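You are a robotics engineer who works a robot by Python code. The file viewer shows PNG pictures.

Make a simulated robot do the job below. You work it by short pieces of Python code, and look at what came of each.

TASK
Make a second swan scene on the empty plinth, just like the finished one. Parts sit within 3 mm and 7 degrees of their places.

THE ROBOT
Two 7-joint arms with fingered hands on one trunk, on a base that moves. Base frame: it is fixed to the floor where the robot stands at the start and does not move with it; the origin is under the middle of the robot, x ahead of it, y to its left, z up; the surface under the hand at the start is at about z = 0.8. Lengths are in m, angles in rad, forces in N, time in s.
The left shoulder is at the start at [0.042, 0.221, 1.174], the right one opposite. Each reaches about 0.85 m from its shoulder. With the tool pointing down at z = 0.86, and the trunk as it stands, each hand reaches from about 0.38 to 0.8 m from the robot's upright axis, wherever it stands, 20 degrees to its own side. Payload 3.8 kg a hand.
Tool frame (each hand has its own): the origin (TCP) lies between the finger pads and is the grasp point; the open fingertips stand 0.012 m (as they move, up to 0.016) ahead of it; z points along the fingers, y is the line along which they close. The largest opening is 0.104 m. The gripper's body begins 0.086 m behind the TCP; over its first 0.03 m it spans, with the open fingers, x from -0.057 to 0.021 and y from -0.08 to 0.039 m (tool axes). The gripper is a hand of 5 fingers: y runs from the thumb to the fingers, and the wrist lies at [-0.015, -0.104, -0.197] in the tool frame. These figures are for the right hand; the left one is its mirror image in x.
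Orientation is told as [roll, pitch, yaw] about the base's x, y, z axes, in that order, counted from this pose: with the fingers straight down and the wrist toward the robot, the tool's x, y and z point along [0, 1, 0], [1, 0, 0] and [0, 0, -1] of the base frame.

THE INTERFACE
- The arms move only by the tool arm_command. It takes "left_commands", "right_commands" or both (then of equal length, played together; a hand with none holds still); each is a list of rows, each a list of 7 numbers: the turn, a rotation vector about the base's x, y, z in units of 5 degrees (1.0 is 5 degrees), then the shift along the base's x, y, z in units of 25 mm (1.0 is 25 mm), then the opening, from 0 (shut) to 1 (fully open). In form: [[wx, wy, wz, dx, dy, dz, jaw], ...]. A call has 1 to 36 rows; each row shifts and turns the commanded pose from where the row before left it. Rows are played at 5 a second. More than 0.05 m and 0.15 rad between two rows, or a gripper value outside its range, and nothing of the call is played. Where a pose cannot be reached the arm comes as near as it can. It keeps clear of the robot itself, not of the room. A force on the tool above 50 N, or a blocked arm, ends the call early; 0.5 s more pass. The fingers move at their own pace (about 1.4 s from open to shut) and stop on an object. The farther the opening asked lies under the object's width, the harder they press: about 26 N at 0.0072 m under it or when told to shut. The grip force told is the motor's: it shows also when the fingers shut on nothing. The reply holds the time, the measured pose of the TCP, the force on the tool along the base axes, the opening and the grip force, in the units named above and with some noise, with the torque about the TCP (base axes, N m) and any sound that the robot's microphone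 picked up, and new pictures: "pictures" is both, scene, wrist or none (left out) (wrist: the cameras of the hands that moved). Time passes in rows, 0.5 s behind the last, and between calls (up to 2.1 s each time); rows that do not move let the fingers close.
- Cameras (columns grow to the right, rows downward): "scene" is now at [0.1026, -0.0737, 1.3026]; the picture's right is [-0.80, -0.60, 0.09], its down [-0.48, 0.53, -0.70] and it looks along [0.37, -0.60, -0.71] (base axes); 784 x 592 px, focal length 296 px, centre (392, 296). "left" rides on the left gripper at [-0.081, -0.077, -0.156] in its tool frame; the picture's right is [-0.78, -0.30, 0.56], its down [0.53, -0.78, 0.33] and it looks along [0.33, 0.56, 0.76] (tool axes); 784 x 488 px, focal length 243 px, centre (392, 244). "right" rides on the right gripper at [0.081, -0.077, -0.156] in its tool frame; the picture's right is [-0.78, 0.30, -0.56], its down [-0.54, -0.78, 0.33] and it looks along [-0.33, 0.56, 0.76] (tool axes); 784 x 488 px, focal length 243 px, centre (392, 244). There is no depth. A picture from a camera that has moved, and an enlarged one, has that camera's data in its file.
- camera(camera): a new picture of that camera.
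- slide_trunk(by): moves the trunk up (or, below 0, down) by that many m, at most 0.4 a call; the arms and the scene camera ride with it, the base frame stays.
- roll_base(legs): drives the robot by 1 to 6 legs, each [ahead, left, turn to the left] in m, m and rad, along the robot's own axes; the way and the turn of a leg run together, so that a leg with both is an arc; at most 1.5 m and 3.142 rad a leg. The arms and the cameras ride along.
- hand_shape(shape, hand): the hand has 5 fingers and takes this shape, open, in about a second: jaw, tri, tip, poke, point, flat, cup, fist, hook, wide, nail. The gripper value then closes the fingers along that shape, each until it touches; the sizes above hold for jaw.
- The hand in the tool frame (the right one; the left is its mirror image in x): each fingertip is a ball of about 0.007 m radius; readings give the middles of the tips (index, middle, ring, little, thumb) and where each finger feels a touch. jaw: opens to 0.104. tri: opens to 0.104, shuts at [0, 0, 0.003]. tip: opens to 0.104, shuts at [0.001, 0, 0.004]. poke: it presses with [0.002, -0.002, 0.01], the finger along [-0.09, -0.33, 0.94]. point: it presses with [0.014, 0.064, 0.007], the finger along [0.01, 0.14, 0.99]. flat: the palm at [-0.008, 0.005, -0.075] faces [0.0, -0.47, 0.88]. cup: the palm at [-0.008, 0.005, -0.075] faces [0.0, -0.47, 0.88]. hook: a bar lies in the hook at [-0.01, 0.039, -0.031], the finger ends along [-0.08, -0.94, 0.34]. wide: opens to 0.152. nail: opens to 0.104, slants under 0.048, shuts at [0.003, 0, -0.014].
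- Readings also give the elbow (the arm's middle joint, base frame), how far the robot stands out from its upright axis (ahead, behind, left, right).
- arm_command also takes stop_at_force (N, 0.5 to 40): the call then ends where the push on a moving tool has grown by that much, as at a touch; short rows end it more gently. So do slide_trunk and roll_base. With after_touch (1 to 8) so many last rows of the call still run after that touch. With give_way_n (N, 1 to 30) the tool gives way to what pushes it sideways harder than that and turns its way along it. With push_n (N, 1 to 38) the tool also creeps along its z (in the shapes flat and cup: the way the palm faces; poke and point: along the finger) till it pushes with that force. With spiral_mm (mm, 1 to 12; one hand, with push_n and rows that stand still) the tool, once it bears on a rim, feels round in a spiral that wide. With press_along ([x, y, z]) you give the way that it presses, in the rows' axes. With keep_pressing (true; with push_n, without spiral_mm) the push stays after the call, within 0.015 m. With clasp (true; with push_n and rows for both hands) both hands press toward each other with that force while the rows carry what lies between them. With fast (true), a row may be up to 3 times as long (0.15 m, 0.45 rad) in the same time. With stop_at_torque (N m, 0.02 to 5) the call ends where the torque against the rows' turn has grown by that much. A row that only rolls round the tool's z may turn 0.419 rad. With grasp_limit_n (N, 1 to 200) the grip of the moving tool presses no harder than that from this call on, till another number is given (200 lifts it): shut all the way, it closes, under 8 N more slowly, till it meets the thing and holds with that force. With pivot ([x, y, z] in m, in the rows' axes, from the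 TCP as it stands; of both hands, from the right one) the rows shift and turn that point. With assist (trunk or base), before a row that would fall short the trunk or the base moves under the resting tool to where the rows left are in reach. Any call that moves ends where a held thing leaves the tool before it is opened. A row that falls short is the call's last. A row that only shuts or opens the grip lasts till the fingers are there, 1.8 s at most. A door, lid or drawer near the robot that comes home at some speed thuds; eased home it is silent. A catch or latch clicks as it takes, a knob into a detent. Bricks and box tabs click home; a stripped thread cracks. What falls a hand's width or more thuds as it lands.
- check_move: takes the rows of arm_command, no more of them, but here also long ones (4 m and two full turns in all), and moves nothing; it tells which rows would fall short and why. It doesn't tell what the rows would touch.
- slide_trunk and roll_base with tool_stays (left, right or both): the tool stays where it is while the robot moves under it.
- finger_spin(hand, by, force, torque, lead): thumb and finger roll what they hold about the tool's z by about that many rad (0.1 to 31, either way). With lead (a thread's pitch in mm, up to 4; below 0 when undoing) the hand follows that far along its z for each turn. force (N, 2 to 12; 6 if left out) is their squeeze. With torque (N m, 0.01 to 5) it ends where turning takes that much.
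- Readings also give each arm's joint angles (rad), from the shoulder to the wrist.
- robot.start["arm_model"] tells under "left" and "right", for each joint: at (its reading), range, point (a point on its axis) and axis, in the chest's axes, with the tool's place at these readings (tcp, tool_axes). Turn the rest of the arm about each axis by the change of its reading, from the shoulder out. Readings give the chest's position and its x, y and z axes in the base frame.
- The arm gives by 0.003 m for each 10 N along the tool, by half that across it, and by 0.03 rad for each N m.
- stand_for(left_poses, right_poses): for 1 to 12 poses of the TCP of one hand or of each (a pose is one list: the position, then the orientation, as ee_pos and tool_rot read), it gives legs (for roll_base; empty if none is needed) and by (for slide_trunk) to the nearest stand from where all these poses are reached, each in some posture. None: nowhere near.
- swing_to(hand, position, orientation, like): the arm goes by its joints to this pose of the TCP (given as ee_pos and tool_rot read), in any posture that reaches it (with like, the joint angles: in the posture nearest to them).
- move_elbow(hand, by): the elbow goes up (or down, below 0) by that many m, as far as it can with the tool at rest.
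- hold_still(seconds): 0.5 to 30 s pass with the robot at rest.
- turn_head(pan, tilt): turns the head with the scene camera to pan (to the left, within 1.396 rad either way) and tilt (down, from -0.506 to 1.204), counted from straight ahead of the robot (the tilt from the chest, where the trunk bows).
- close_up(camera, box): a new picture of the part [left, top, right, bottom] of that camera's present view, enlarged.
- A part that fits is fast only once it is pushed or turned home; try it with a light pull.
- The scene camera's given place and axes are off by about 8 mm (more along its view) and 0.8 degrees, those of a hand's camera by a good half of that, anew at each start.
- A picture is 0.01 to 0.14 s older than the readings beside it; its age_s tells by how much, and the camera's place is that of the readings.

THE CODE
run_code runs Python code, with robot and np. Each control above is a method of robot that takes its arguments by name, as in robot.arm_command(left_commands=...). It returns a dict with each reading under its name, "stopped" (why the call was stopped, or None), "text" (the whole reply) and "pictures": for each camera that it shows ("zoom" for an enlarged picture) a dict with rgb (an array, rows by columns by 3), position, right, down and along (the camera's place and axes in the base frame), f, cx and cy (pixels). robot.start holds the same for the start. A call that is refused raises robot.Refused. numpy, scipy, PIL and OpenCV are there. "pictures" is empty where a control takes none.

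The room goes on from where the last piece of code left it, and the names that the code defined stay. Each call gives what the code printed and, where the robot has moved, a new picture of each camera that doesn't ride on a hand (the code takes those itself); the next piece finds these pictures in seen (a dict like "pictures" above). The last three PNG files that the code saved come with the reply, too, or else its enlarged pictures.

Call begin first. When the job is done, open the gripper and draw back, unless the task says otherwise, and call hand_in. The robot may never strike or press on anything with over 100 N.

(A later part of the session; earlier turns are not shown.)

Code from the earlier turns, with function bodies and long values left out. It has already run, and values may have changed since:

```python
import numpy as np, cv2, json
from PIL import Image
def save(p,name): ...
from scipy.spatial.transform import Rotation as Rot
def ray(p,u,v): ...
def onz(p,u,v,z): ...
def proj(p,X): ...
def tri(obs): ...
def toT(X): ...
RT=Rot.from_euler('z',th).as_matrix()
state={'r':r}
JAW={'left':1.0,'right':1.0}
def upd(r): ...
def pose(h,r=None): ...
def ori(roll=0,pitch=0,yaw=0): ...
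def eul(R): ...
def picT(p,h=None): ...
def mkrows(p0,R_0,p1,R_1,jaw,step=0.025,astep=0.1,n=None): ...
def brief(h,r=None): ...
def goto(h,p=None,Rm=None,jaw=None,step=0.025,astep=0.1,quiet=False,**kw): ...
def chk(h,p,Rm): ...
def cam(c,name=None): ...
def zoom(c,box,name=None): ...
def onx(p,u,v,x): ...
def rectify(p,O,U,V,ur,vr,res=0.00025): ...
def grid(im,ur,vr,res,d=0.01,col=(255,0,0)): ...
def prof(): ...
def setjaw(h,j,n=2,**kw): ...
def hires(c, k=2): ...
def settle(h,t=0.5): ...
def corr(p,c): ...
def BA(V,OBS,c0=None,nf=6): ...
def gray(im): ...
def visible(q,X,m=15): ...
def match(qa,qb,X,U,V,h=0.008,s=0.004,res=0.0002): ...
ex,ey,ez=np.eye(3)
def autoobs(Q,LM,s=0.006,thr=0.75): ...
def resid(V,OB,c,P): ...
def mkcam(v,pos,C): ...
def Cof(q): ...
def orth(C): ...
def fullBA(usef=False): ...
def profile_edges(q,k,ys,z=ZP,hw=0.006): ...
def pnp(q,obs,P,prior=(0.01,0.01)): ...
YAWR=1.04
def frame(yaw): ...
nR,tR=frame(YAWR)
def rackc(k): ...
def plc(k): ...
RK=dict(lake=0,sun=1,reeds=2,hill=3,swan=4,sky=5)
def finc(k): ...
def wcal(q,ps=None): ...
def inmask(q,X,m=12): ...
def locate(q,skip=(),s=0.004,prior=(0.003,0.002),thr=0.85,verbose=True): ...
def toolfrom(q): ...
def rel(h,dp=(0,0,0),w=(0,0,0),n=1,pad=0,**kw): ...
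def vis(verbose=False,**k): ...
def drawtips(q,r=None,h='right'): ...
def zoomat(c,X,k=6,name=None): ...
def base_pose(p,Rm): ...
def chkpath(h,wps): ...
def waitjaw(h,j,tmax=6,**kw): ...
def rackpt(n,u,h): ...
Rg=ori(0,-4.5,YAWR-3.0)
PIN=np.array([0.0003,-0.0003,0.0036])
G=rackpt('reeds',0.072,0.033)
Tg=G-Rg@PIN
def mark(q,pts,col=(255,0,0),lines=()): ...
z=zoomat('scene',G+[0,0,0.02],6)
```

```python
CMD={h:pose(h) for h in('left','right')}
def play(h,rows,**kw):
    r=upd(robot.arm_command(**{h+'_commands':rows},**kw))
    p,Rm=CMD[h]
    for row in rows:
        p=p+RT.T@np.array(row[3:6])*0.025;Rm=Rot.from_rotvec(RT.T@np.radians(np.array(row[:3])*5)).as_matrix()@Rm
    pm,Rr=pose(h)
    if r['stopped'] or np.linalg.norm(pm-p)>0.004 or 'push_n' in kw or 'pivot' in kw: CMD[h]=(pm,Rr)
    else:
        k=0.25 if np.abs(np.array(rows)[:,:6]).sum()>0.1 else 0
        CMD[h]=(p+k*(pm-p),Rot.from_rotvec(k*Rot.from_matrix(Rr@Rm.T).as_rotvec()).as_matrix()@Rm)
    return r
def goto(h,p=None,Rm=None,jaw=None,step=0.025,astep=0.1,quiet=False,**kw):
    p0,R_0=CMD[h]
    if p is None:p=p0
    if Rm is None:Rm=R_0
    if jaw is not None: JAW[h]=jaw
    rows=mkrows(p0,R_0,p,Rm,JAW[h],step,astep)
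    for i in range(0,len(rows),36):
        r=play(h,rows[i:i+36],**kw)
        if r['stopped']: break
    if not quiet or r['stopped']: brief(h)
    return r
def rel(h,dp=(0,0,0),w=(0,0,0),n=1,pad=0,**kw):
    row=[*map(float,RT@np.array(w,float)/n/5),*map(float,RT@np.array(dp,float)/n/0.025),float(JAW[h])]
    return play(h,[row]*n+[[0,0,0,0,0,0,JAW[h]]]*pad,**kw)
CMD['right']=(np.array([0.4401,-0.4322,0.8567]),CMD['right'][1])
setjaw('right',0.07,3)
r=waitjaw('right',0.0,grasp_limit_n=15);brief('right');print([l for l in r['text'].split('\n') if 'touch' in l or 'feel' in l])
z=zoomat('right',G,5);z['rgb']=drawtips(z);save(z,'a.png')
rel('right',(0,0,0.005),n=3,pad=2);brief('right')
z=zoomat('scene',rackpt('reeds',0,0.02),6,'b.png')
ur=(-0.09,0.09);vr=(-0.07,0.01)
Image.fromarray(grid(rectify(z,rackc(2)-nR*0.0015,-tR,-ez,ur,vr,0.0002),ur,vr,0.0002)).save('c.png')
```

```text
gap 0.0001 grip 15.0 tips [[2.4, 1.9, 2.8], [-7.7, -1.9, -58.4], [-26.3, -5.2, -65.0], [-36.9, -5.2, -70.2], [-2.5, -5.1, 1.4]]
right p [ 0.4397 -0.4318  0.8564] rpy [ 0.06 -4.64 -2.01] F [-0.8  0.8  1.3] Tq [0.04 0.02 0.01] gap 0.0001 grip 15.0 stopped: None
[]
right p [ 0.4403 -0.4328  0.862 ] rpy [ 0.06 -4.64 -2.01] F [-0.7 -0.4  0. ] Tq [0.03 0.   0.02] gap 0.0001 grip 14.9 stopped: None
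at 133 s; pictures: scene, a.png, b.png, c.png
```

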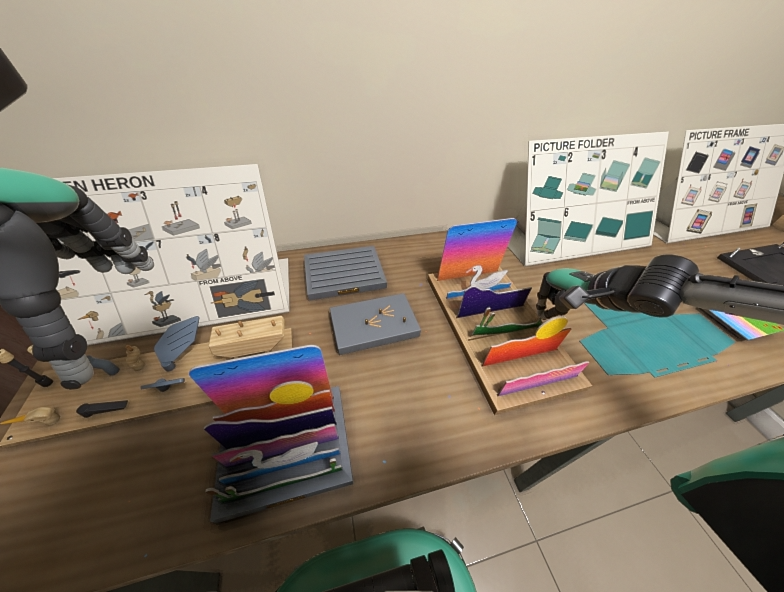

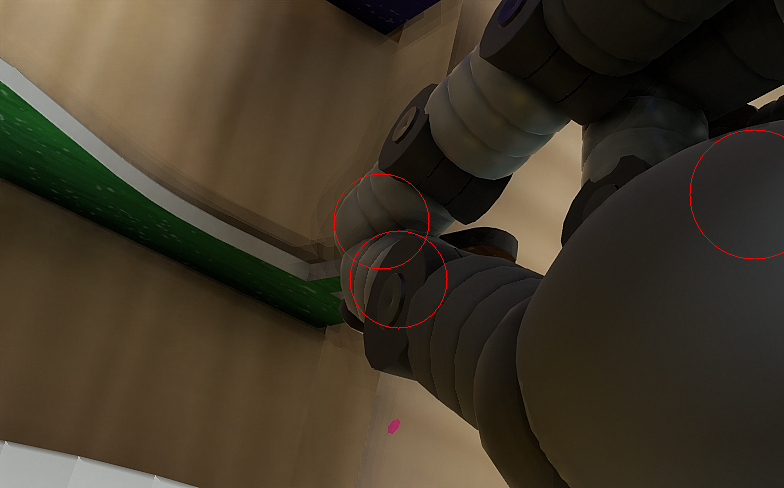

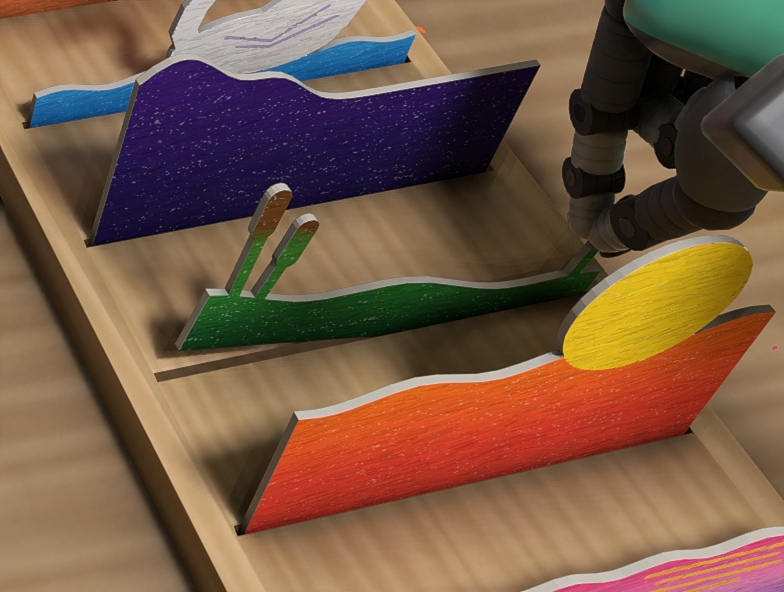

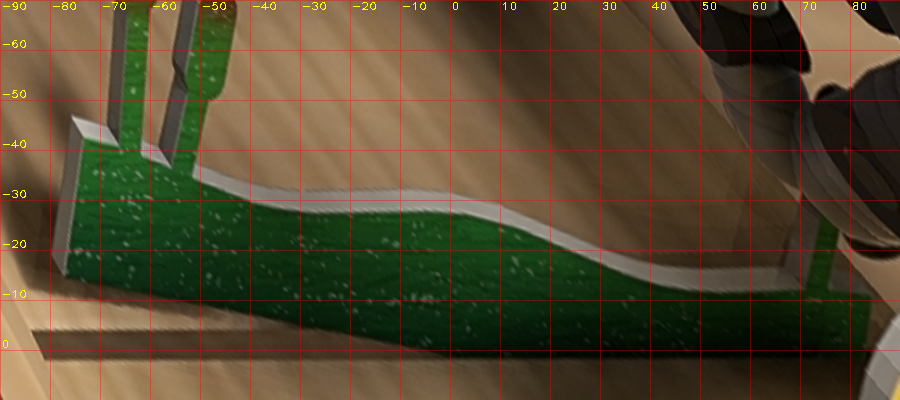

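```python
settle('right');print(state['r']['right_fingertips'],state['r']['right_mean force'],state['r']['right_wrist_torque'])
w=zoomat('right',rackpt('reeds',0,0.02),2,'a.png')
s=zoomat('scene',rackpt('reeds',0,0.02),6)
ur=(-0.09,0.09);vr=(-0.07,0.01)
Image.fromarray(np.vstack([grid(rectify(q,rackc(2)-nR*0.0015,-tR,-ez,ur,vr,0.0002),ur,vr,0.0002) for q in (w,s)])).save('c.png')
```

```text
[[0.0024, 0.0019, 0.0028], [-0.0077, -0.0019, -0.0584], [-0.0263, -0.0052, -0.065], [-0.0369, -0.0052, -0.0702], [-0.0028, -0.0037, 0.0014]] [-0.11, 0.03, 0.29] [0.0, -0.02, 0.04]
at 133 s; pictures: scene, a.png, c.png
```

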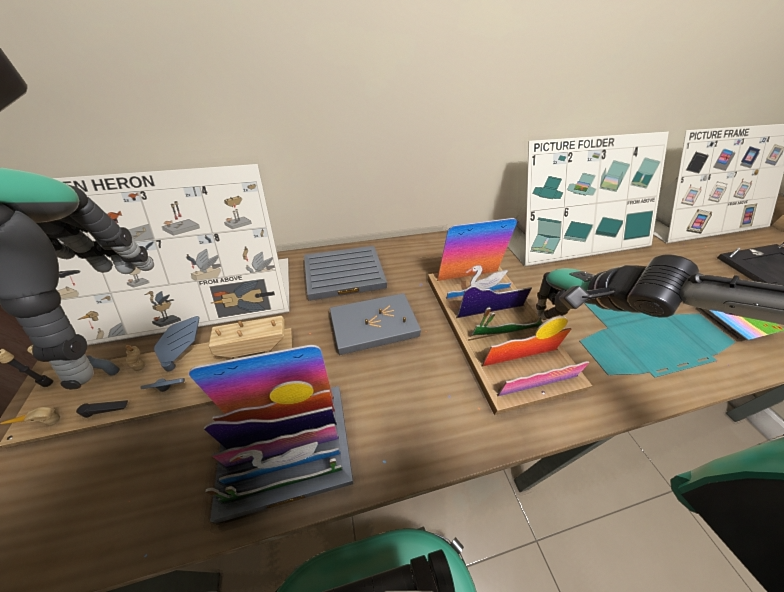

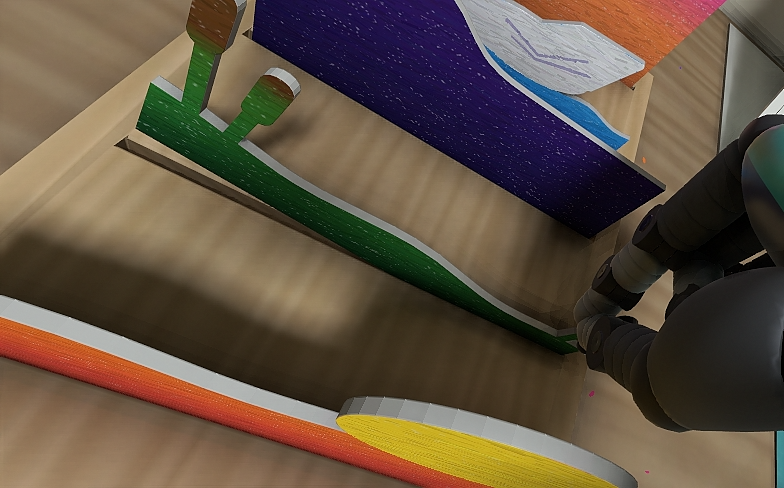

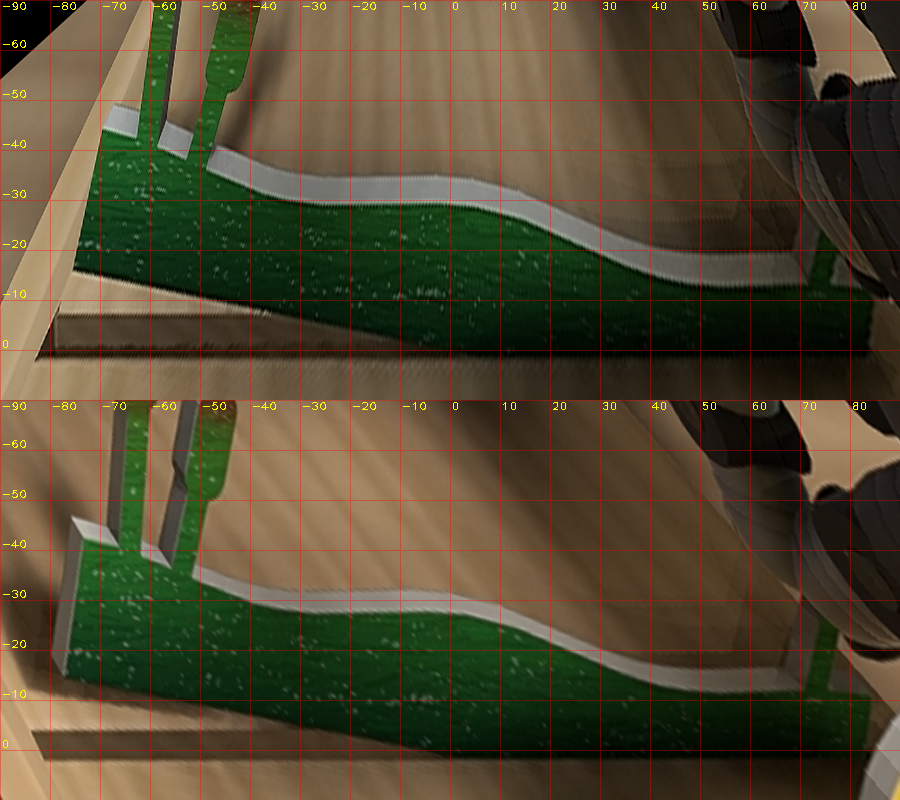

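```python
rel('right',(0,0.002,-0.004),n=4,pad=1);brief('right')
def faceon(qs,C,n,t,ur=(-0.09,0.09),vr=(-0.07,0.01),res=0.0002,name='c.png'):
    im=np.vstack([grid(rectify(q,C-n*0.0015,-t,-ez,ur,vr,res),ur,vr,res) for q in qs])
    if name:Image.fromarray(im).save(name)
    return im
o=[zoomat('scene',rackpt('reeds',0,0.02),6)]
rel('right',(0,0.006,0),n=6,pad=1,stop_at_force=4);brief('right');print(state['r']['right_fingertips'])
o.append(zoomat('scene',rackpt('reeds',0,0.02),6))
faceon(o,rackc(2),nR,tR)
z=zoomat('right',G,4,'a.png')
```

```text
right p [ 0.4408 -0.4296  0.857 ] rpy [ 0.06 -4.64 -2.01] F [-1.2  1.1  0.2] Tq [ 0.01 -0.   -0.02] gap 0.0001 grip 14.9 stopped: None
right p [ 0.4397 -0.4249  0.8583] rpy [ 0.06 -4.64 -2.01] F [ 0.5  0.4 -0.4] Tq [-0.04 -0.02  0.  ] gap 0.0001 grip 15.2 stopped: None
[[0.0024, 0.0019, 0.0028], [-0.0077, -0.0019, -0.0584], [-0.0263, -0.0052, -0.065], [-0.0369, -0.0052, -0.0702], [-0.0028, -0.0037, 0.0014]]
at 136 s; pictures: scene, c.png, a.png
```

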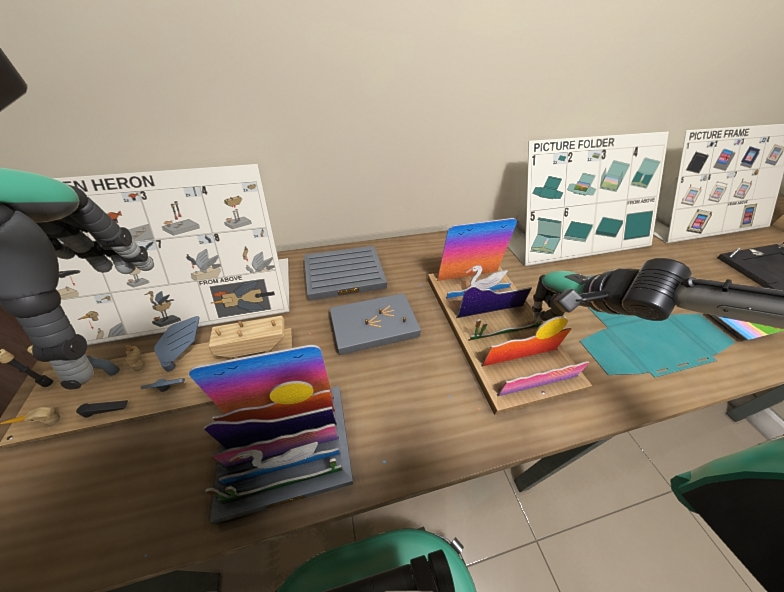

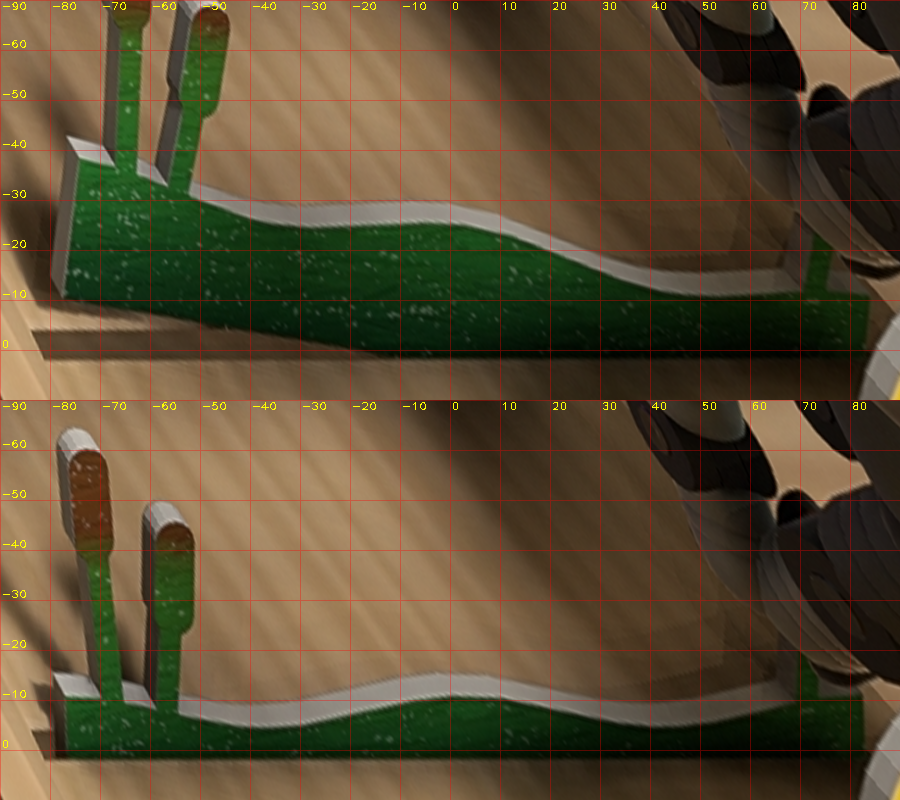

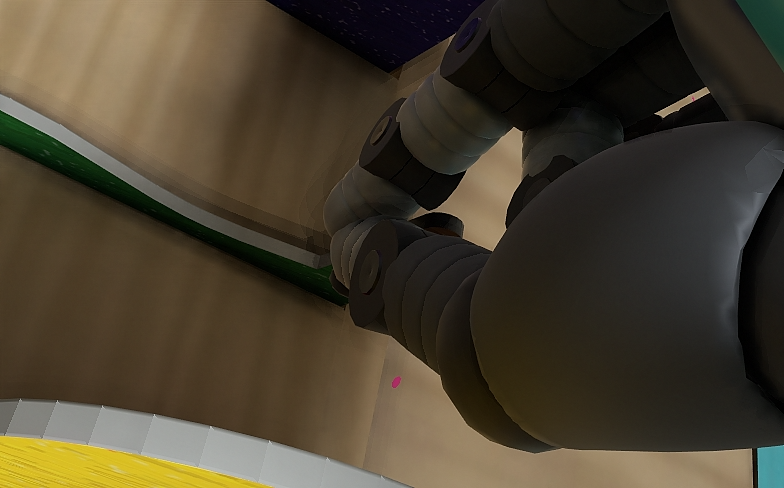

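```python
setjaw('right',0.06,4);waitjaw('right',0.17)
rel('right',(0,0,0.04),n=5);rel('right',(0,0,0.08),n=4);brief('right')
faceon([zoomat('scene',rackpt('reeds',0,0.02),6)],rackc(2),nR,tR)
for sh in ['tip','tri','jaw']:
    if sh!='tip':upd(robot.hand_shape(shape=sh,hand='right'));JAW['right']=1
    print(sh)
    waitjaw('right',0.1)
    waitjaw('right',0.005)
    waitjaw('right',0.0,grasp_limit_n=5)
    waitjaw('right',0.0,grasp_limit_n=15)
waitjaw('right',0.17);
```

```text
gap 0.0177 grip 0.0 tips [[0.4, 16.2, 3.6], [-8.2, -3.6, -46.7], [-25.3, -7.0, -55.3], [-37.3, -8.0, -62.2], [0.3, -17.1, 3.4]]
right p [ 0.4404 -0.4231  0.9778] rpy [-0.06 -4.53 -2.01] F [ 0.2 -0.  -0.1] Tq [-0.02  0.01 -0.01] gap 0.0173 grip 0.1 stopped: None
tip
gap 0.0109 grip 0.0 tips [[1.6, 12.2, 3.5], [-9.1, -4.0, -47.0], [-25.3, -7.0, -55.3], [-35.7, -7.9, -62.1], [-0.2, -12.9, 3.5]]
gap 0.0 grip 14.8 tips [[2.0, 4.8, 3.6], [-9.8, -3.2, -57.9], [-25.6, -5.7, -65.2], [-36.6, -6.2, -69.8], [-1.8, -4.5, 2.6]]
gap 0.0 grip 5.1 tips [[2.0, 4.8, 3.6], [-8.6, -3.0, -56.8], [-25.3, -3.6, -65.3], [-36.5, -6.1, -69.6], [-1.5, -5.9, 2.3]]
gap 0.0 grip 15.0 tips [[2.4, 2.0, 4.5], [-8.8, -3.3, -47.8], [-25.1, -7.0, -56.2], [-36.8, -9.3, -61.2], [-4.3, -6.8, 2.7]]
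tri
gap 0.0104 grip 0.0 tips [[8.8, 12.8, 3.1], [-9.1, 12.7, 3.8], [-24.6, -6.9, -55.3], [-36.3, -7.3, -61.9], [0.2, -12.9, 2.5]]
gap 0.0 grip 14.9 tips [[8.6, 4.1, 2.7], [-9.6, 1.7, 3.3], [-25.0, -3.5, -65.7], [-37.3, -6.4, -70.0], [0.5, -2.0, 2.1]]
gap 0.0 grip 4.5 tips [[8.8, 5.7, 3.7], [-9.4, 3.6, 3.0], [-26.1, -4.5, -63.9], [-36.8, -6.0, -70.0], [-0.2, -3.9, 2.2]]
gap 0.0 grip 14.7 tips [[9.2, 5.7, 3.8], [-9.1, 0.2, 3.2], [-24.8, -3.8, -65.7], [-37.3, -5.9, -72.4], [1.1, -0.6, 2.4]]
jaw
gap 0.0096 grip 0.0 tips [[6.0, 12.3, 4.0], [-11.7, 11.6, 4.7], [-26.8, 12.9, 0.9], [-43.3, 14.8, -12.6], [0.2, -12.7, 3.5]]
gap 0.0 grip 14.7 tips [[7.1, 6.3, 4.2], [-9.6, 2.8, 4.2], [-27.5, 4.1, 0.3], [-42.9, 5.7, -11.9], [-0.1, -1.2, 1.7]]
gap 0.0 grip 4.7 tips [[6.0, 4.2, 4.1], [-11.1, 1.7, 2.1], [-27.5, 4.1, 0.3], [-42.9, 5.7, -11.9], [-1.1, -2.6, 1.6]]
gap 0.0 grip 14.5 tips [[6.5, 6.1, 4.3], [-10.7, 2.8, 3.4], [-27.5, 4.1, 0.3], [-42.9, 5.7, -11.9], [-0.8, 0.0, 2.4]]
gap 0.0166 grip 0.0 tips [[5.2, 15.9, 3.7], [-10.9, 15.7, 4.6], [-27.6, 15.6, 0.3], [-42.4, 19.3, -11.8], [0.3, -16.6, 3.0]]
at 180 s; pictures: scene, c.png
```

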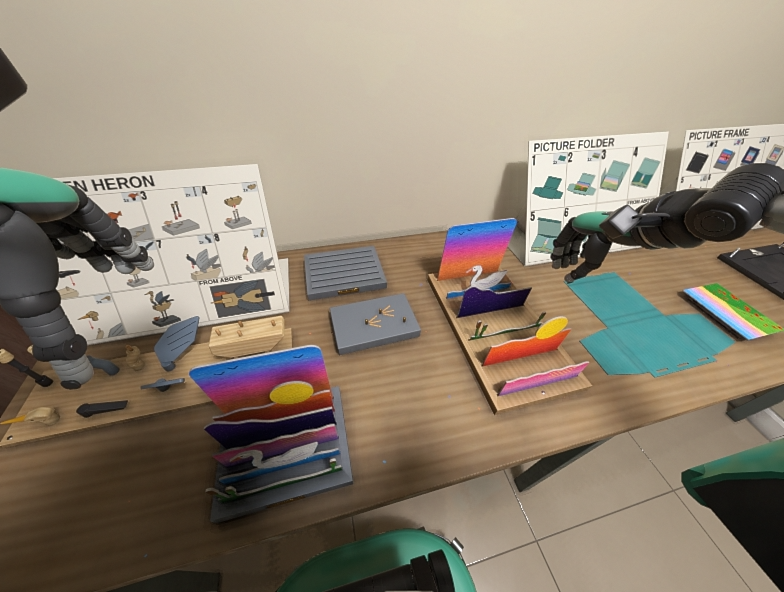

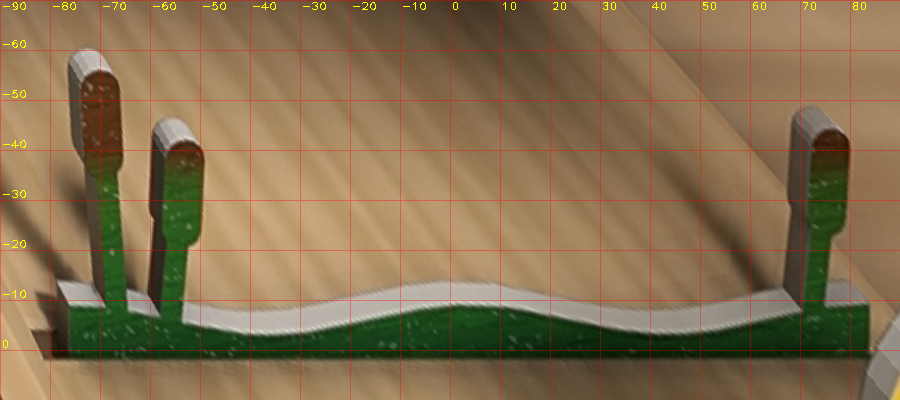

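```python
upd(robot.hand_shape(shape='tri',hand='right'));JAW['right']=1
waitjaw('right',0.1);waitjaw('right',0.02);waitjaw('right',0.1);waitjaw('right',0.012);waitjaw('right',0.18)
Rg=ori(0,-3.5,YAWR)
PIN=np.array([0.0,0.0,0.003])
G=rackpt('sun',0.026,0.090);Tg=G-Rg@PIN;print(Tg)
print(chkpath('right',[([Tg[0],Tg[1],0.978],Rg),(Tg,Rg)]))
goto('right',[Tg[0],Tg[1],0.975],Rg,step=0.015)
goto('right',Tg+[0,0,0.035],Rg,step=0.01)
z=zoomat('right',G,3);z['rgb']=drawtips(z);Image.fromarray(mark(z,[G-nR*0.0015,rackpt('sun',0.032,0.109)])).save('a.png')
z=zoomat('scene',G,4);z['rgb']=drawtips(z);Image.fromarray(mark(z,[G-nR*0.0015,rackpt('sun',0.032,0.109)])).save('b.png')
```

```text
gap 0.01 grip 0.1 tips [[8.6, 12.3, 4.1], [-8.6, 12.1, 4.1], [-24.5, -7.7, -55.1], [-36.0, -8.1, -61.8], [0.2, -12.8, 3.2]]
gap 0.0021 grip 0.1 tips [[9.1, 8.1, 4.0], [-8.7, 7.7, 3.8], [-25.3, -7.5, -55.2], [-37.3, -8.0, -62.3], [0.0, -9.8, 2.7]]
gap 0.0095 grip 0.1 tips [[8.9, 12.4, 4.3], [-9.1, 12.6, 3.9], [-25.3, -7.5, -55.2], [-37.3, -8.0, -62.3], [0.0, -13.1, 3.2]]
gap 0.0 grip 14.9 tips [[7.8, 3.4, 3.6], [-10.5, 2.8, 3.1], [-25.0, -4.4, -65.9], [-37.1, -5.7, -71.3], [0.3, -3.1, 2.3]]
gap 0.02 grip 0.1 tips [[8.4, 15.8, 4.1], [-9.2, 17.4, 4.0], [-25.1, -7.4, -55.4], [-36.1, -9.0, -61.5], [0.3, -18.1, 2.9]]
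[ 0.3792 -0.3875  0.9126]
every row is in reach
right p [ 0.3804 -0.386   0.9734] rpy [ 0.06 -3.55  0.8 ] F [ 0.8  0.4 -0.7] Tq [-0.01  0.    0.03] gap 0.02 grip 0.1 stopped: None
right p [ 0.3785 -0.3866  0.946 ] rpy [ 0.11 -3.61  1.26] F [-0.3  0.6  0.4] Tq [ 0.03 -0.01  0.01] gap 0.02 grip 0.1 stopped: None
at 197 s; pictures: scene, a.png, b.png
```

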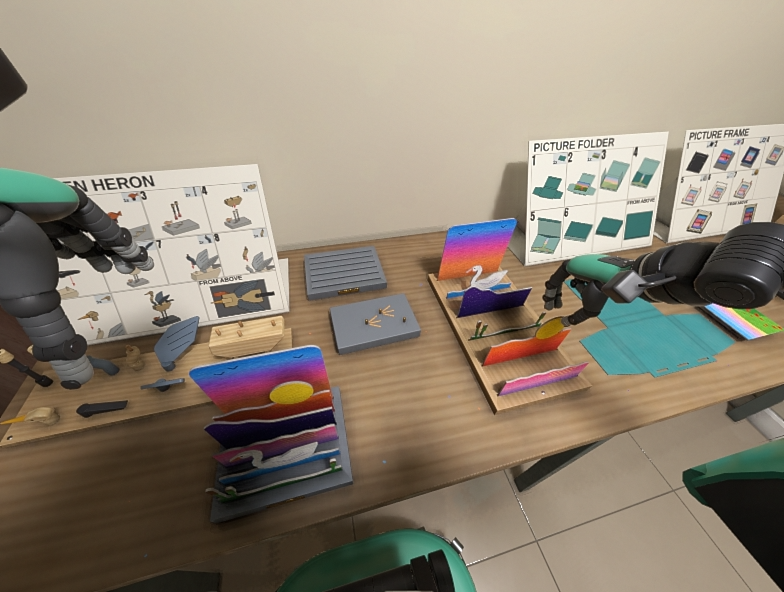

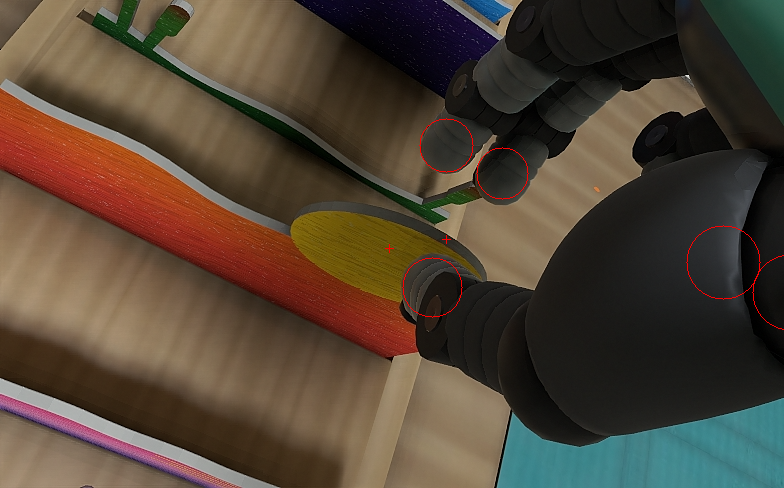

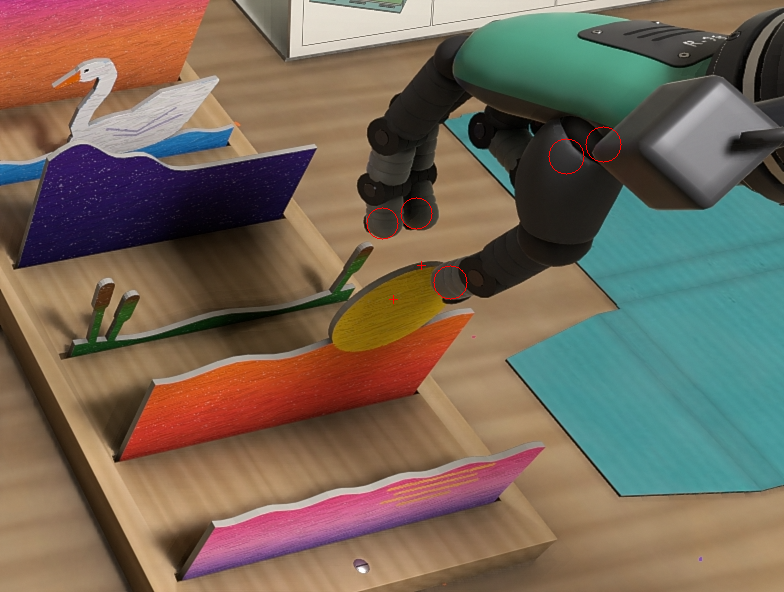

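```python
goto('right',Tg,Rg,step=0.006,stop_at_force=3)
setjaw('right',0.07,3)
r=waitjaw('right',0.0,grasp_limit_n=10);brief('right');print(r['text'])
o=[zoomat('scene',rackpt('sun',0,0.05),5)]
z=zoomat('right',G,4);z['rgb']=drawtips(z);save(z,'a.png')
rel('right',(0,0,0.008),n=4,pad=2);brief('right');print(state['r']['right_fingertips'])
o.append(zoomat('scene',rackpt('sun',0,0.05),5))
faceon(o,rackc(1),nR,tR,vr=(-0.125,0.01),res=0.00025);
```

```text
right p [ 0.3793 -0.3881  0.9122] rpy [ 0.06 -3.5   1.26] F [ 0.8 -0.8 -0.5] Tq [-0.   -0.02  0.  ] gap 0.02 grip 0.0 stopped: None
gap 0.0002 grip 10.1 tips [[7.9, 7.3, 4.7], [-7.6, 6.3, 3.0], [-24.7, -3.8, -66.2], [-37.0, -6.7, -70.4], [-0.5, -6.9, 3.0]]
right p [ 0.3796 -0.3881  0.9119] rpy [ 0.06 -3.5   1.26] F [-0.8  0.4  0.2] Tq [0.01 0.   0.  ] gap 0.0002 grip 10.1 stopped: None
time_s: 203.1
left_ee_pos: [0.3685, -0.0217, 1.1204]
left_tool_rot: [-0.002, 0.0, -0.451]
left_wrist_force: [0.5, -0.6, -0.1]
left_mean force: [0.11, 0.19, -0.1]
left_wrist_torque: [-0.01, 0.01, -0.01]
left_finger_gap: 0.1036
left_grip_force: 0.1
left_shape: jaw
left_fingertips: [[-0.0065, 0.0583, 0.0032], [0.0107, 0.0597, 0.0042], [0.0276, 0.0603, 0.0005], [0.0433, 0.0579, -0.019], [0.0001, -0.0598, 0.0018]]
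left_joint angles: [1.998, 1.108, -1.253, 2.512, 1.501, -1.7, 1.375]
left_elbow: [0.3727, 0.3431, 1.2282]
right_ee_pos: [0.1714, -0.5151, 0.9119]
right_tool_rot: [0.001, -0.061, -0.431]
right_wrist_force: [-0.6, 0.7, 0.2]
right_mean force: [0.05, -0.01, -0.19]
right_wrist_torque: [0.01, 0.0, 0.0]
right_finger_gap: 0.0002
right_grip_force: 10.1
right_shape: tri
right_fingertips: [[0.0079, 0.0073, 0.0047], [-0.0076, 0.0063, 0.003], [-0.0247, -0.0038, -0.0662], [-0.037, -0.0067, -0.0704], [-0.0005, -0.0069, 0.003]]
right_touch: [[0.0083, 0.0029, 0.0042], [-0.0084, 0.0013, 0.0025], -, -, [-0.0001, -0.0008, 0.0031]]
right_joint angles: [0.993, 1.988, -1.264, 2.351, 1.012, -0.536, 0.757]
right_elbow: [-0.2375, -0.4425, 1.2382]
right joints allow a turn about the tool's z of: [2.269, -0.175]
trunk travel left (down, up): [-0.25, 0.207]
robot x, y, heading: [0.0013, 0.002, -0.452]
stands out: [0.425, 0.365, 0.531, 0.566]
chest position: [0.0021, -0.0011, 1.1776]
chest axes: [[0.8946, -0.4323, -0.1133], [0.4351, 0.9004, 0.0001], [0.102, -0.0494, 0.9936]]
head pan, tilt: [-0.251, 0.698]
right p [ 0.3797 -0.3876  0.921 ] rpy [ 0.11 -3.67  1.2 ] F [-0.2  0.6 -0.1] Tq [-0.01 -0.02  0.01] gap 0.0002 grip 10.1 stopped: None
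[[0.0079, 0.0073, 0.0047], [-0.0076, 0.0063, 0.003], [-0.0247, -0.0038, -0.0662], [-0.037, -0.0067, -0.0704], [-0.0005, -0.0069, 0.003]]
at 204 s; pictures: scene, a.png, c.png
```

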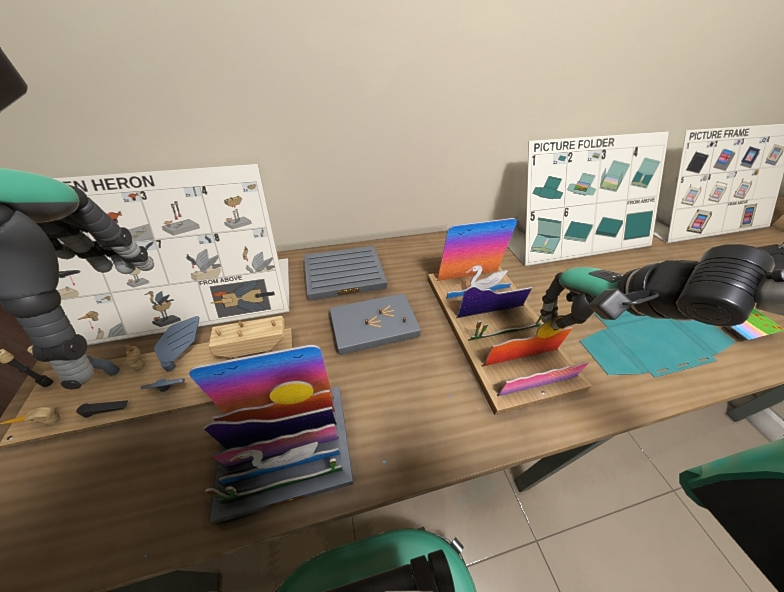

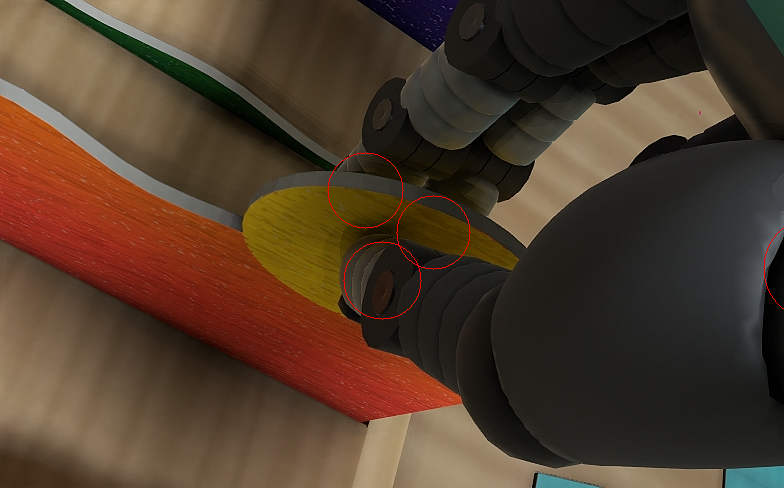

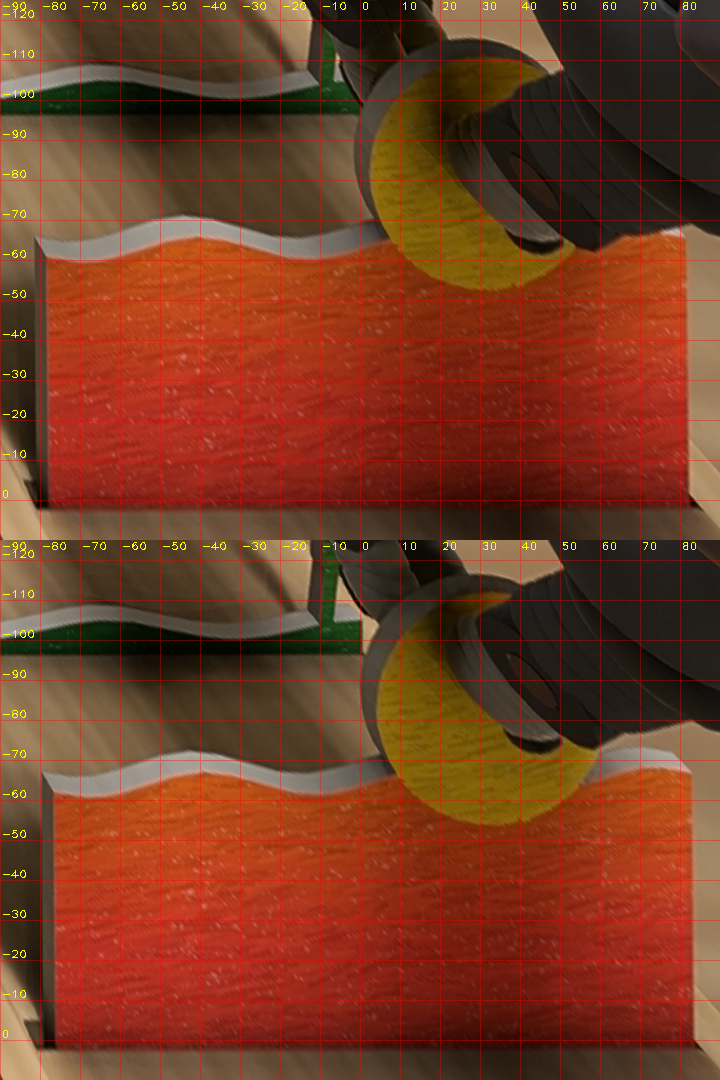

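```python
r=settle('right',1.0);print([l for l in r['text'].split('\n') if l.startswith('right')])
z=zoomat('right',G,4);z['rgb']=drawtips(z);save(z,'a.png')
z=zoomat('scene',G,6);z['rgb']=drawtips(z);save(z,'b.png')
```

```text
['right_ee_pos: [0.1717, -0.5145, 0.9208]', 'right_tool_rot: [0.002, -0.061, -0.43]', 'right_wrist_force: [0.2, 0.0, -0.7]', 'right_mean force: [-0.28, -0.01, -0.24]', 'right_wrist_torque: [-0.02, 0.02, 0.01]', 'right_finger_gap: 0.0002', 'right_grip_force: 10.0', 'right_shape: tri', 'right_fingertips: [[0.0079, 0.0073, 0.0047], [-0.0076, 0.0063, 0.003], [-0.0247, -0.0038, -0.0662], [-0.037, -0.0067, -0.0704], [-0.0005, -0.0069, 0.003]]', 'right_touch: [[0.0072, 0.0017, 0.0043], [-0.0077, 0.0019, 0.0028], -, -, [0.0, -0.0009, 0.0028]]', 'right_joint angles: [0.993, 2.004, -1.237, 2.356, 1.059, -0.546, 0.728]', 'right_elbow: [-0.2411, -0.4356, 1.2431]']
at 205 s; pictures: scene, a.png, b.png
```

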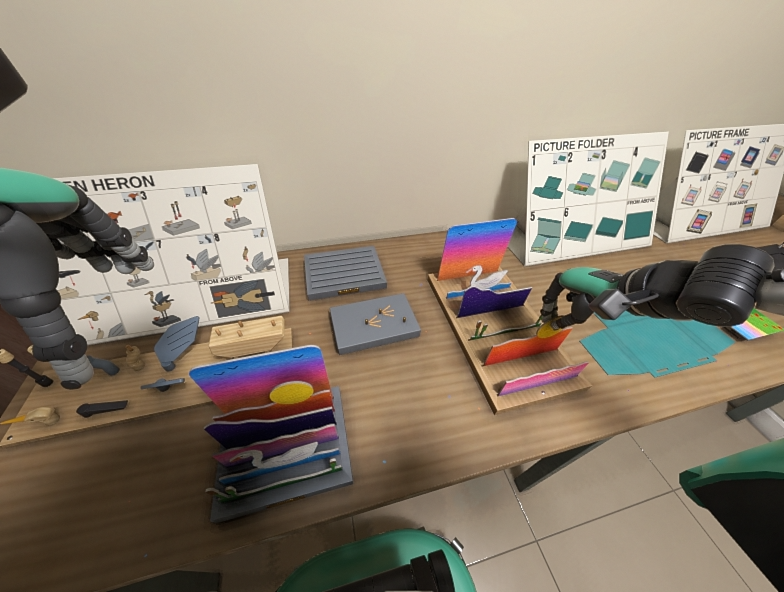

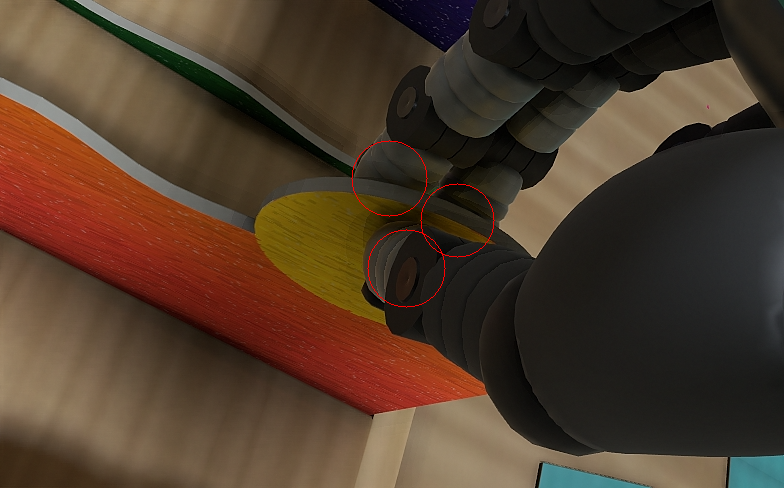

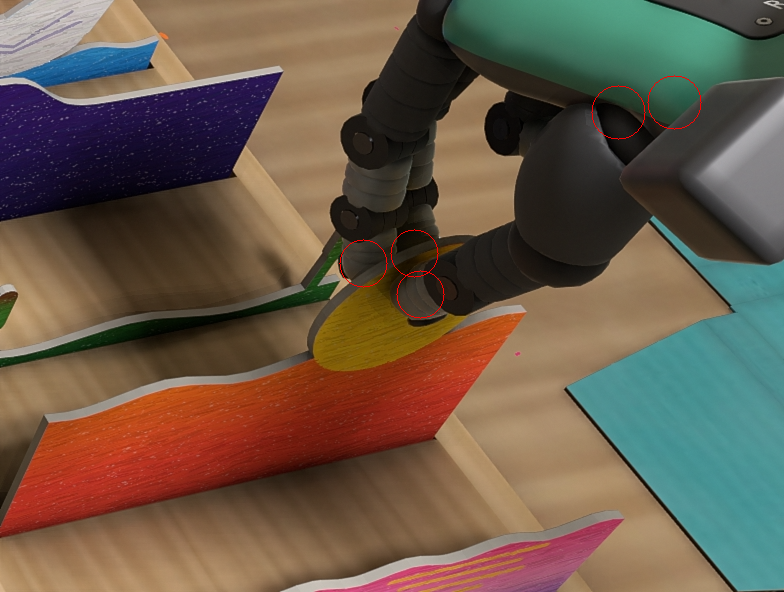

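```python
def touch():
    r=state['r'];print('   ',[l for l in r['text'].split('\n') if l.startswith(('right_touch','right_mean','right_fingertips'))])
for i in range(4):
    rel('right',(0,0,-0.002),n=2,pad=3,stop_at_force=8);brief('right');touch()
    if state['r']['stopped']:break
o=[zoomat('scene',rackpt('sun',0,0.05),5)]
faceon(o,rackc(1),nR,tR,vr=(-0.125,0.01),res=0.00025);
```

```text
right p [ 0.378  -0.3879  0.9207] rpy [ 0.06 -3.61  1.32] F [ 0.6 -0.1  3.1] Tq [ 0.03  0.01 -0.02] gap 0.0002 grip 10.0 stopped: None
    ['right_mean force: [-0.4, 0.1, 2.63]', 'right_fingertips: [[0.0086, 0.0077, 0.0037], [-0.0104, 0.0065, 0.0043], [-0.0247, -0.0038, -0.0662], [-0.037, -0.0067, -0.0704], [-0.0005, -0.0069, 0.003]]', 'right_touch: [[0.0085, 0.002, 0.0043], [-0.0094, 0.0015, 0.0026], -, -, [0.0002, -0.0014, 0.0042]]']
right p [ 0.3784 -0.3878  0.9202] rpy [ 0.11 -3.78  1.49] F [-0.6 -1.1  6.5] Tq [-0.03 -0.    0.01] gap 0.0002 grip 9.8 stopped: None
    ['right_mean force: [-0.15, -0.14, 7.0]', 'right_fingertips: [[0.0086, 0.0077, 0.0037], [-0.0104, 0.0065, 0.0043], [-0.0247, -0.0038, -0.0662], [-0.037, -0.0067, -0.0704], [-0.0005, -0.0069, 0.003]]', 'right_touch: [[0.0087, 0.0018, 0.0035], [-0.0098, 0.0018, 0.0021], -, -, [0.0002, -0.0013, 0.0032]]']
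right p [ 0.3798 -0.3882  0.9182] rpy [ 0.06 -3.9   1.49] F [-0.5  0.1  8. ] Tq [-0.03  0.02 -0.04] gap 0.0002 grip 10.1 stopped: None
    ['right_mean force: [0.12, 0.16, 8.41]', 'right_fingertips: [[0.0086, 0.0077, 0.0037], [-0.0099, 0.0074, 0.0028], [-0.0247, -0.0038, -0.0662], [-0.037, -0.0067, -0.0704], [-0.0005, -0.0069, 0.003]]', 'right_touch: [[0.0091, 0.0019, 0.0043], [-0.0087, 0.0016, 0.0029], -, -, [0.0003, -0.0005, 0.0029]]']
right p [ 0.3805 -0.3866  0.9165] rpy [ 0.06 -3.9   1.38] F [ 0.6 -0.6  9.4] Tq [-0.01 -0.   -0.02] gap 0.0002 grip 10.2 stopped: None
    ['right_mean force: [-0.04, -0.95, 9.7]', 'right_fingertips: [[0.0092, 0.0058, 0.0035], [-0.0099, 0.0074, 0.0028], [-0.0247, -0.0038, -0.0662], [-0.037, -0.0067, -0.0704], [-0.0011, -0.006, 0.0026]]', 'right_touch: [[0.01, 0.0019, 0.0039], [-0.0099, 0.0022, 0.0031], -, -, [-0.0009, -0.0006, 0.0024]]']
at 211 s; pictures: scene, c.png
```

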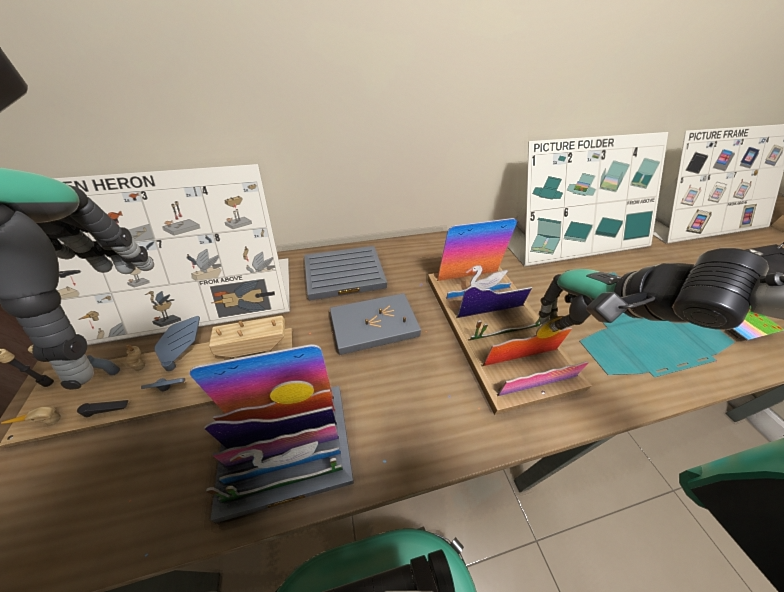

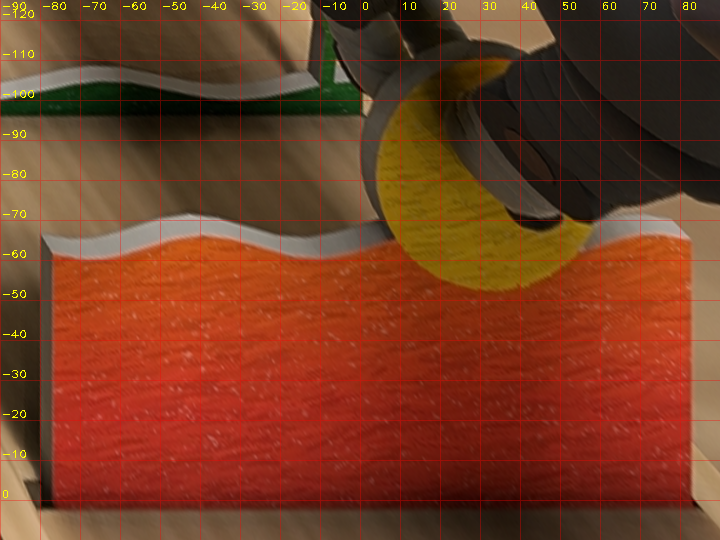

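```python
def track(ref,cur,C,n,t,ur,vr,res=0.0002,s=0.012):
    A=gray(rectify(ref,C-n*0.0015,-t,-ez,ur,vr,res));B=gray(rectify(cur,C-n*0.0015,-t,-ez,(ur[0]-s,ur[1]+s),(vr[0]-s,vr[1]+s),res))
    hp=lambda x:cv2.GaussianBlur(x,(0,0),1)-cv2.GaussianBlur(x,(0,0),8)
    M=cv2.matchTemplate(hp(B),hp(A),cv2.TM_CCOEFF_NORMED);_,mx,_,(i,j)=cv2.minMaxLoc(M)
    return round((i*res-s)*1000,1),round(-(j*res-s)*1000,1),round(mx,2)
ref=o[0]
for i in range(6):
    rel('right',(0,0,0.002),n=2,pad=3);brief('right');touch()
    cur=zoomat('scene',rackpt('sun',0,0.05),5)
    print('   plate du,dh',track(ref,cur,rackc(1),nR,tR,(-0.07,-0.03),(-0.068,-0.03)),track(ref,cur,rackc(1),nR,tR,(0.03,0.07),(-0.055,-0.02)))
faceon([cur],rackc(1),nR,tR,vr=(-0.125,0.01),res=0.00025);
```

```text
right p [ 0.3802 -0.3869  0.916 ] rpy [ 0.06 -3.78  1.38] F [ 0.5 -1.3  5.5] Tq [ 0.03 -0.02 -0.01] gap 0.0002 grip 10.1 stopped: None
    ['right_mean force: [-0.15, 0.34, 5.54]', 'right_fingertips: [[0.009, 0.007, 0.0034], [-0.0094, 0.0072, 0.003], [-0.0247, -0.0038, -0.0662], [-0.037, -0.0067, -0.0704], [-0.0004, -0.0067, 0.0029]]', 'right_touch: [[0.0092, 0.002, 0.0035], [-0.0093, 0.0017, 0.003], -, -, [0.0003, -0.0011, 0.0032]]']
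   plate du,dh (0.4, -0.8, 0.95) (0.4, -0.6, 0.88)
right p [ 0.3804 -0.3868  0.9161] rpy [ 0.11 -3.61  1.26] F [0.1 0.6 3.9] Tq [-0.01 -0.02  0.03] gap 0.0002 grip 10.1 stopped: None
    ['right_mean force: [0.04, -0.34, 3.45]', 'right_fingertips: [[0.0079, 0.0069, 0.0033], [-0.0094, 0.0072, 0.003], [-0.0247, -0.0038, -0.0662], [-0.037, -0.0067, -0.0704], [-0.0004, -0.0067, 0.0029]]', 'right_touch: [[0.0087, 0.0029, 0.0032], [-0.0089, 0.0018, 0.0034], -, -, [-0.0001, -0.0002, 0.003]]']
   plate du,dh (0.4, -0.6, 0.96) (0.4, -0.6, 0.87)
right p [ 0.3796 -0.3871  0.9185] rpy [ 0.11 -3.55  1.2 ] F [-0.1  0.6 -0.1] Tq [-0.01  0.   -0.03] gap 0.0002 grip 10.2 stopped: None
    ['right_mean force: [-0.02, -0.24, -0.33]', 'right_fingertips: [[0.0079, 0.0069, 0.0033], [-0.0096, 0.007, 0.0038], [-0.0247, -0.0038, -0.0662], [-0.037, -0.0067, -0.0704], [-0.0002, -0.0071, 0.0029]]', 'right_touch: [[0.0077, 0.0019, 0.0023], [-0.0088, 0.0023, 0.0032], -, -, [0.0002, -0.0015, 0.0032]]']
   plate du,dh (0.6, -0.2, 0.93) (0.2, -0.0, 0.84)
right p [ 0.3804 -0.3876  0.9214] rpy [ 0.11 -3.55  1.2 ] F [ 0.7 -1.  -1. ] Tq [-0.   -0.01 -0.01] gap 0.0002 grip 9.7 stopped: None
    ['right_mean force: [-0.22, -0.43, -0.18]', 'right_fingertips: [[0.0079, 0.0069, 0.0033], [-0.0096, 0.007, 0.0038], [-0.0247, -0.0038, -0.0662], [-0.037, -0.0067, -0.0704], [-0.0002, -0.0071, 0.0029]]', 'right_touch: [[0.0082, 0.0017, 0.003], [-0.0087, 0.0022, 0.0025], -, -, [-0.0004, -0.0016, 0.0027]]']
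   plate du,dh (0.2, 2.8, 0.9) (-0.6, 2.0, 0.84)
right p [ 0.3807 -0.3882  0.9221] rpy [ 0.11 -3.55  1.2 ] F [-0.1 -1.3 -0.6] Tq [-0.04  0.    0.  ] gap 0.0002 grip 10.0 stopped: None
    ['right_mean force: [0.16, 0.3, -0.05]', 'right_fingertips: [[0.0079, 0.0069, 0.0033], [-0.0096, 0.007, 0.0038], [-0.0247, -0.0038, -0.0662], [-0.037, -0.0067, -0.0704], [-0.0002, -0.0071, 0.0029]]', 'right_touch: [[0.0082, 0.0015, 0.0029], [-0.0095, 0.0016, 0.0028], -, -, [-0.0005, -0.0013, 0.0033]]']
   plate du,dh (1.2, 4.4, 0.91) (0.6, 3.4, 0.86)
right p [ 0.3801 -0.3871  0.9242] rpy [ 0.11 -3.55  1.2 ] F [-0.4 -0.2 -0.7] Tq [-0.01  0.02 -0.04] gap 0.0002 grip 10.3 stopped: None
    ['right_mean force: [-0.4, -0.09, -0.06]', 'right_fingertips: [[0.0085, 0.0074, 0.0046], [-0.0096, 0.007, 0.0038], [-0.0247, -0.0038, -0.0662], [-0.037, -0.0067, -0.0704], [-0.0002, -0.0071, 0.0029]]', 'right_touch: [[0.0083, 0.0021, 0.0036], [-0.0093, 0.0015, 0.0029], -, -, [0.0006, -0.0011, 0.0027]]']
   plate du,dh (0.4, 6.0, 0.92) (-0.2, 5.6, 0.84)
at 217 s; pictures: scene, c.png
```

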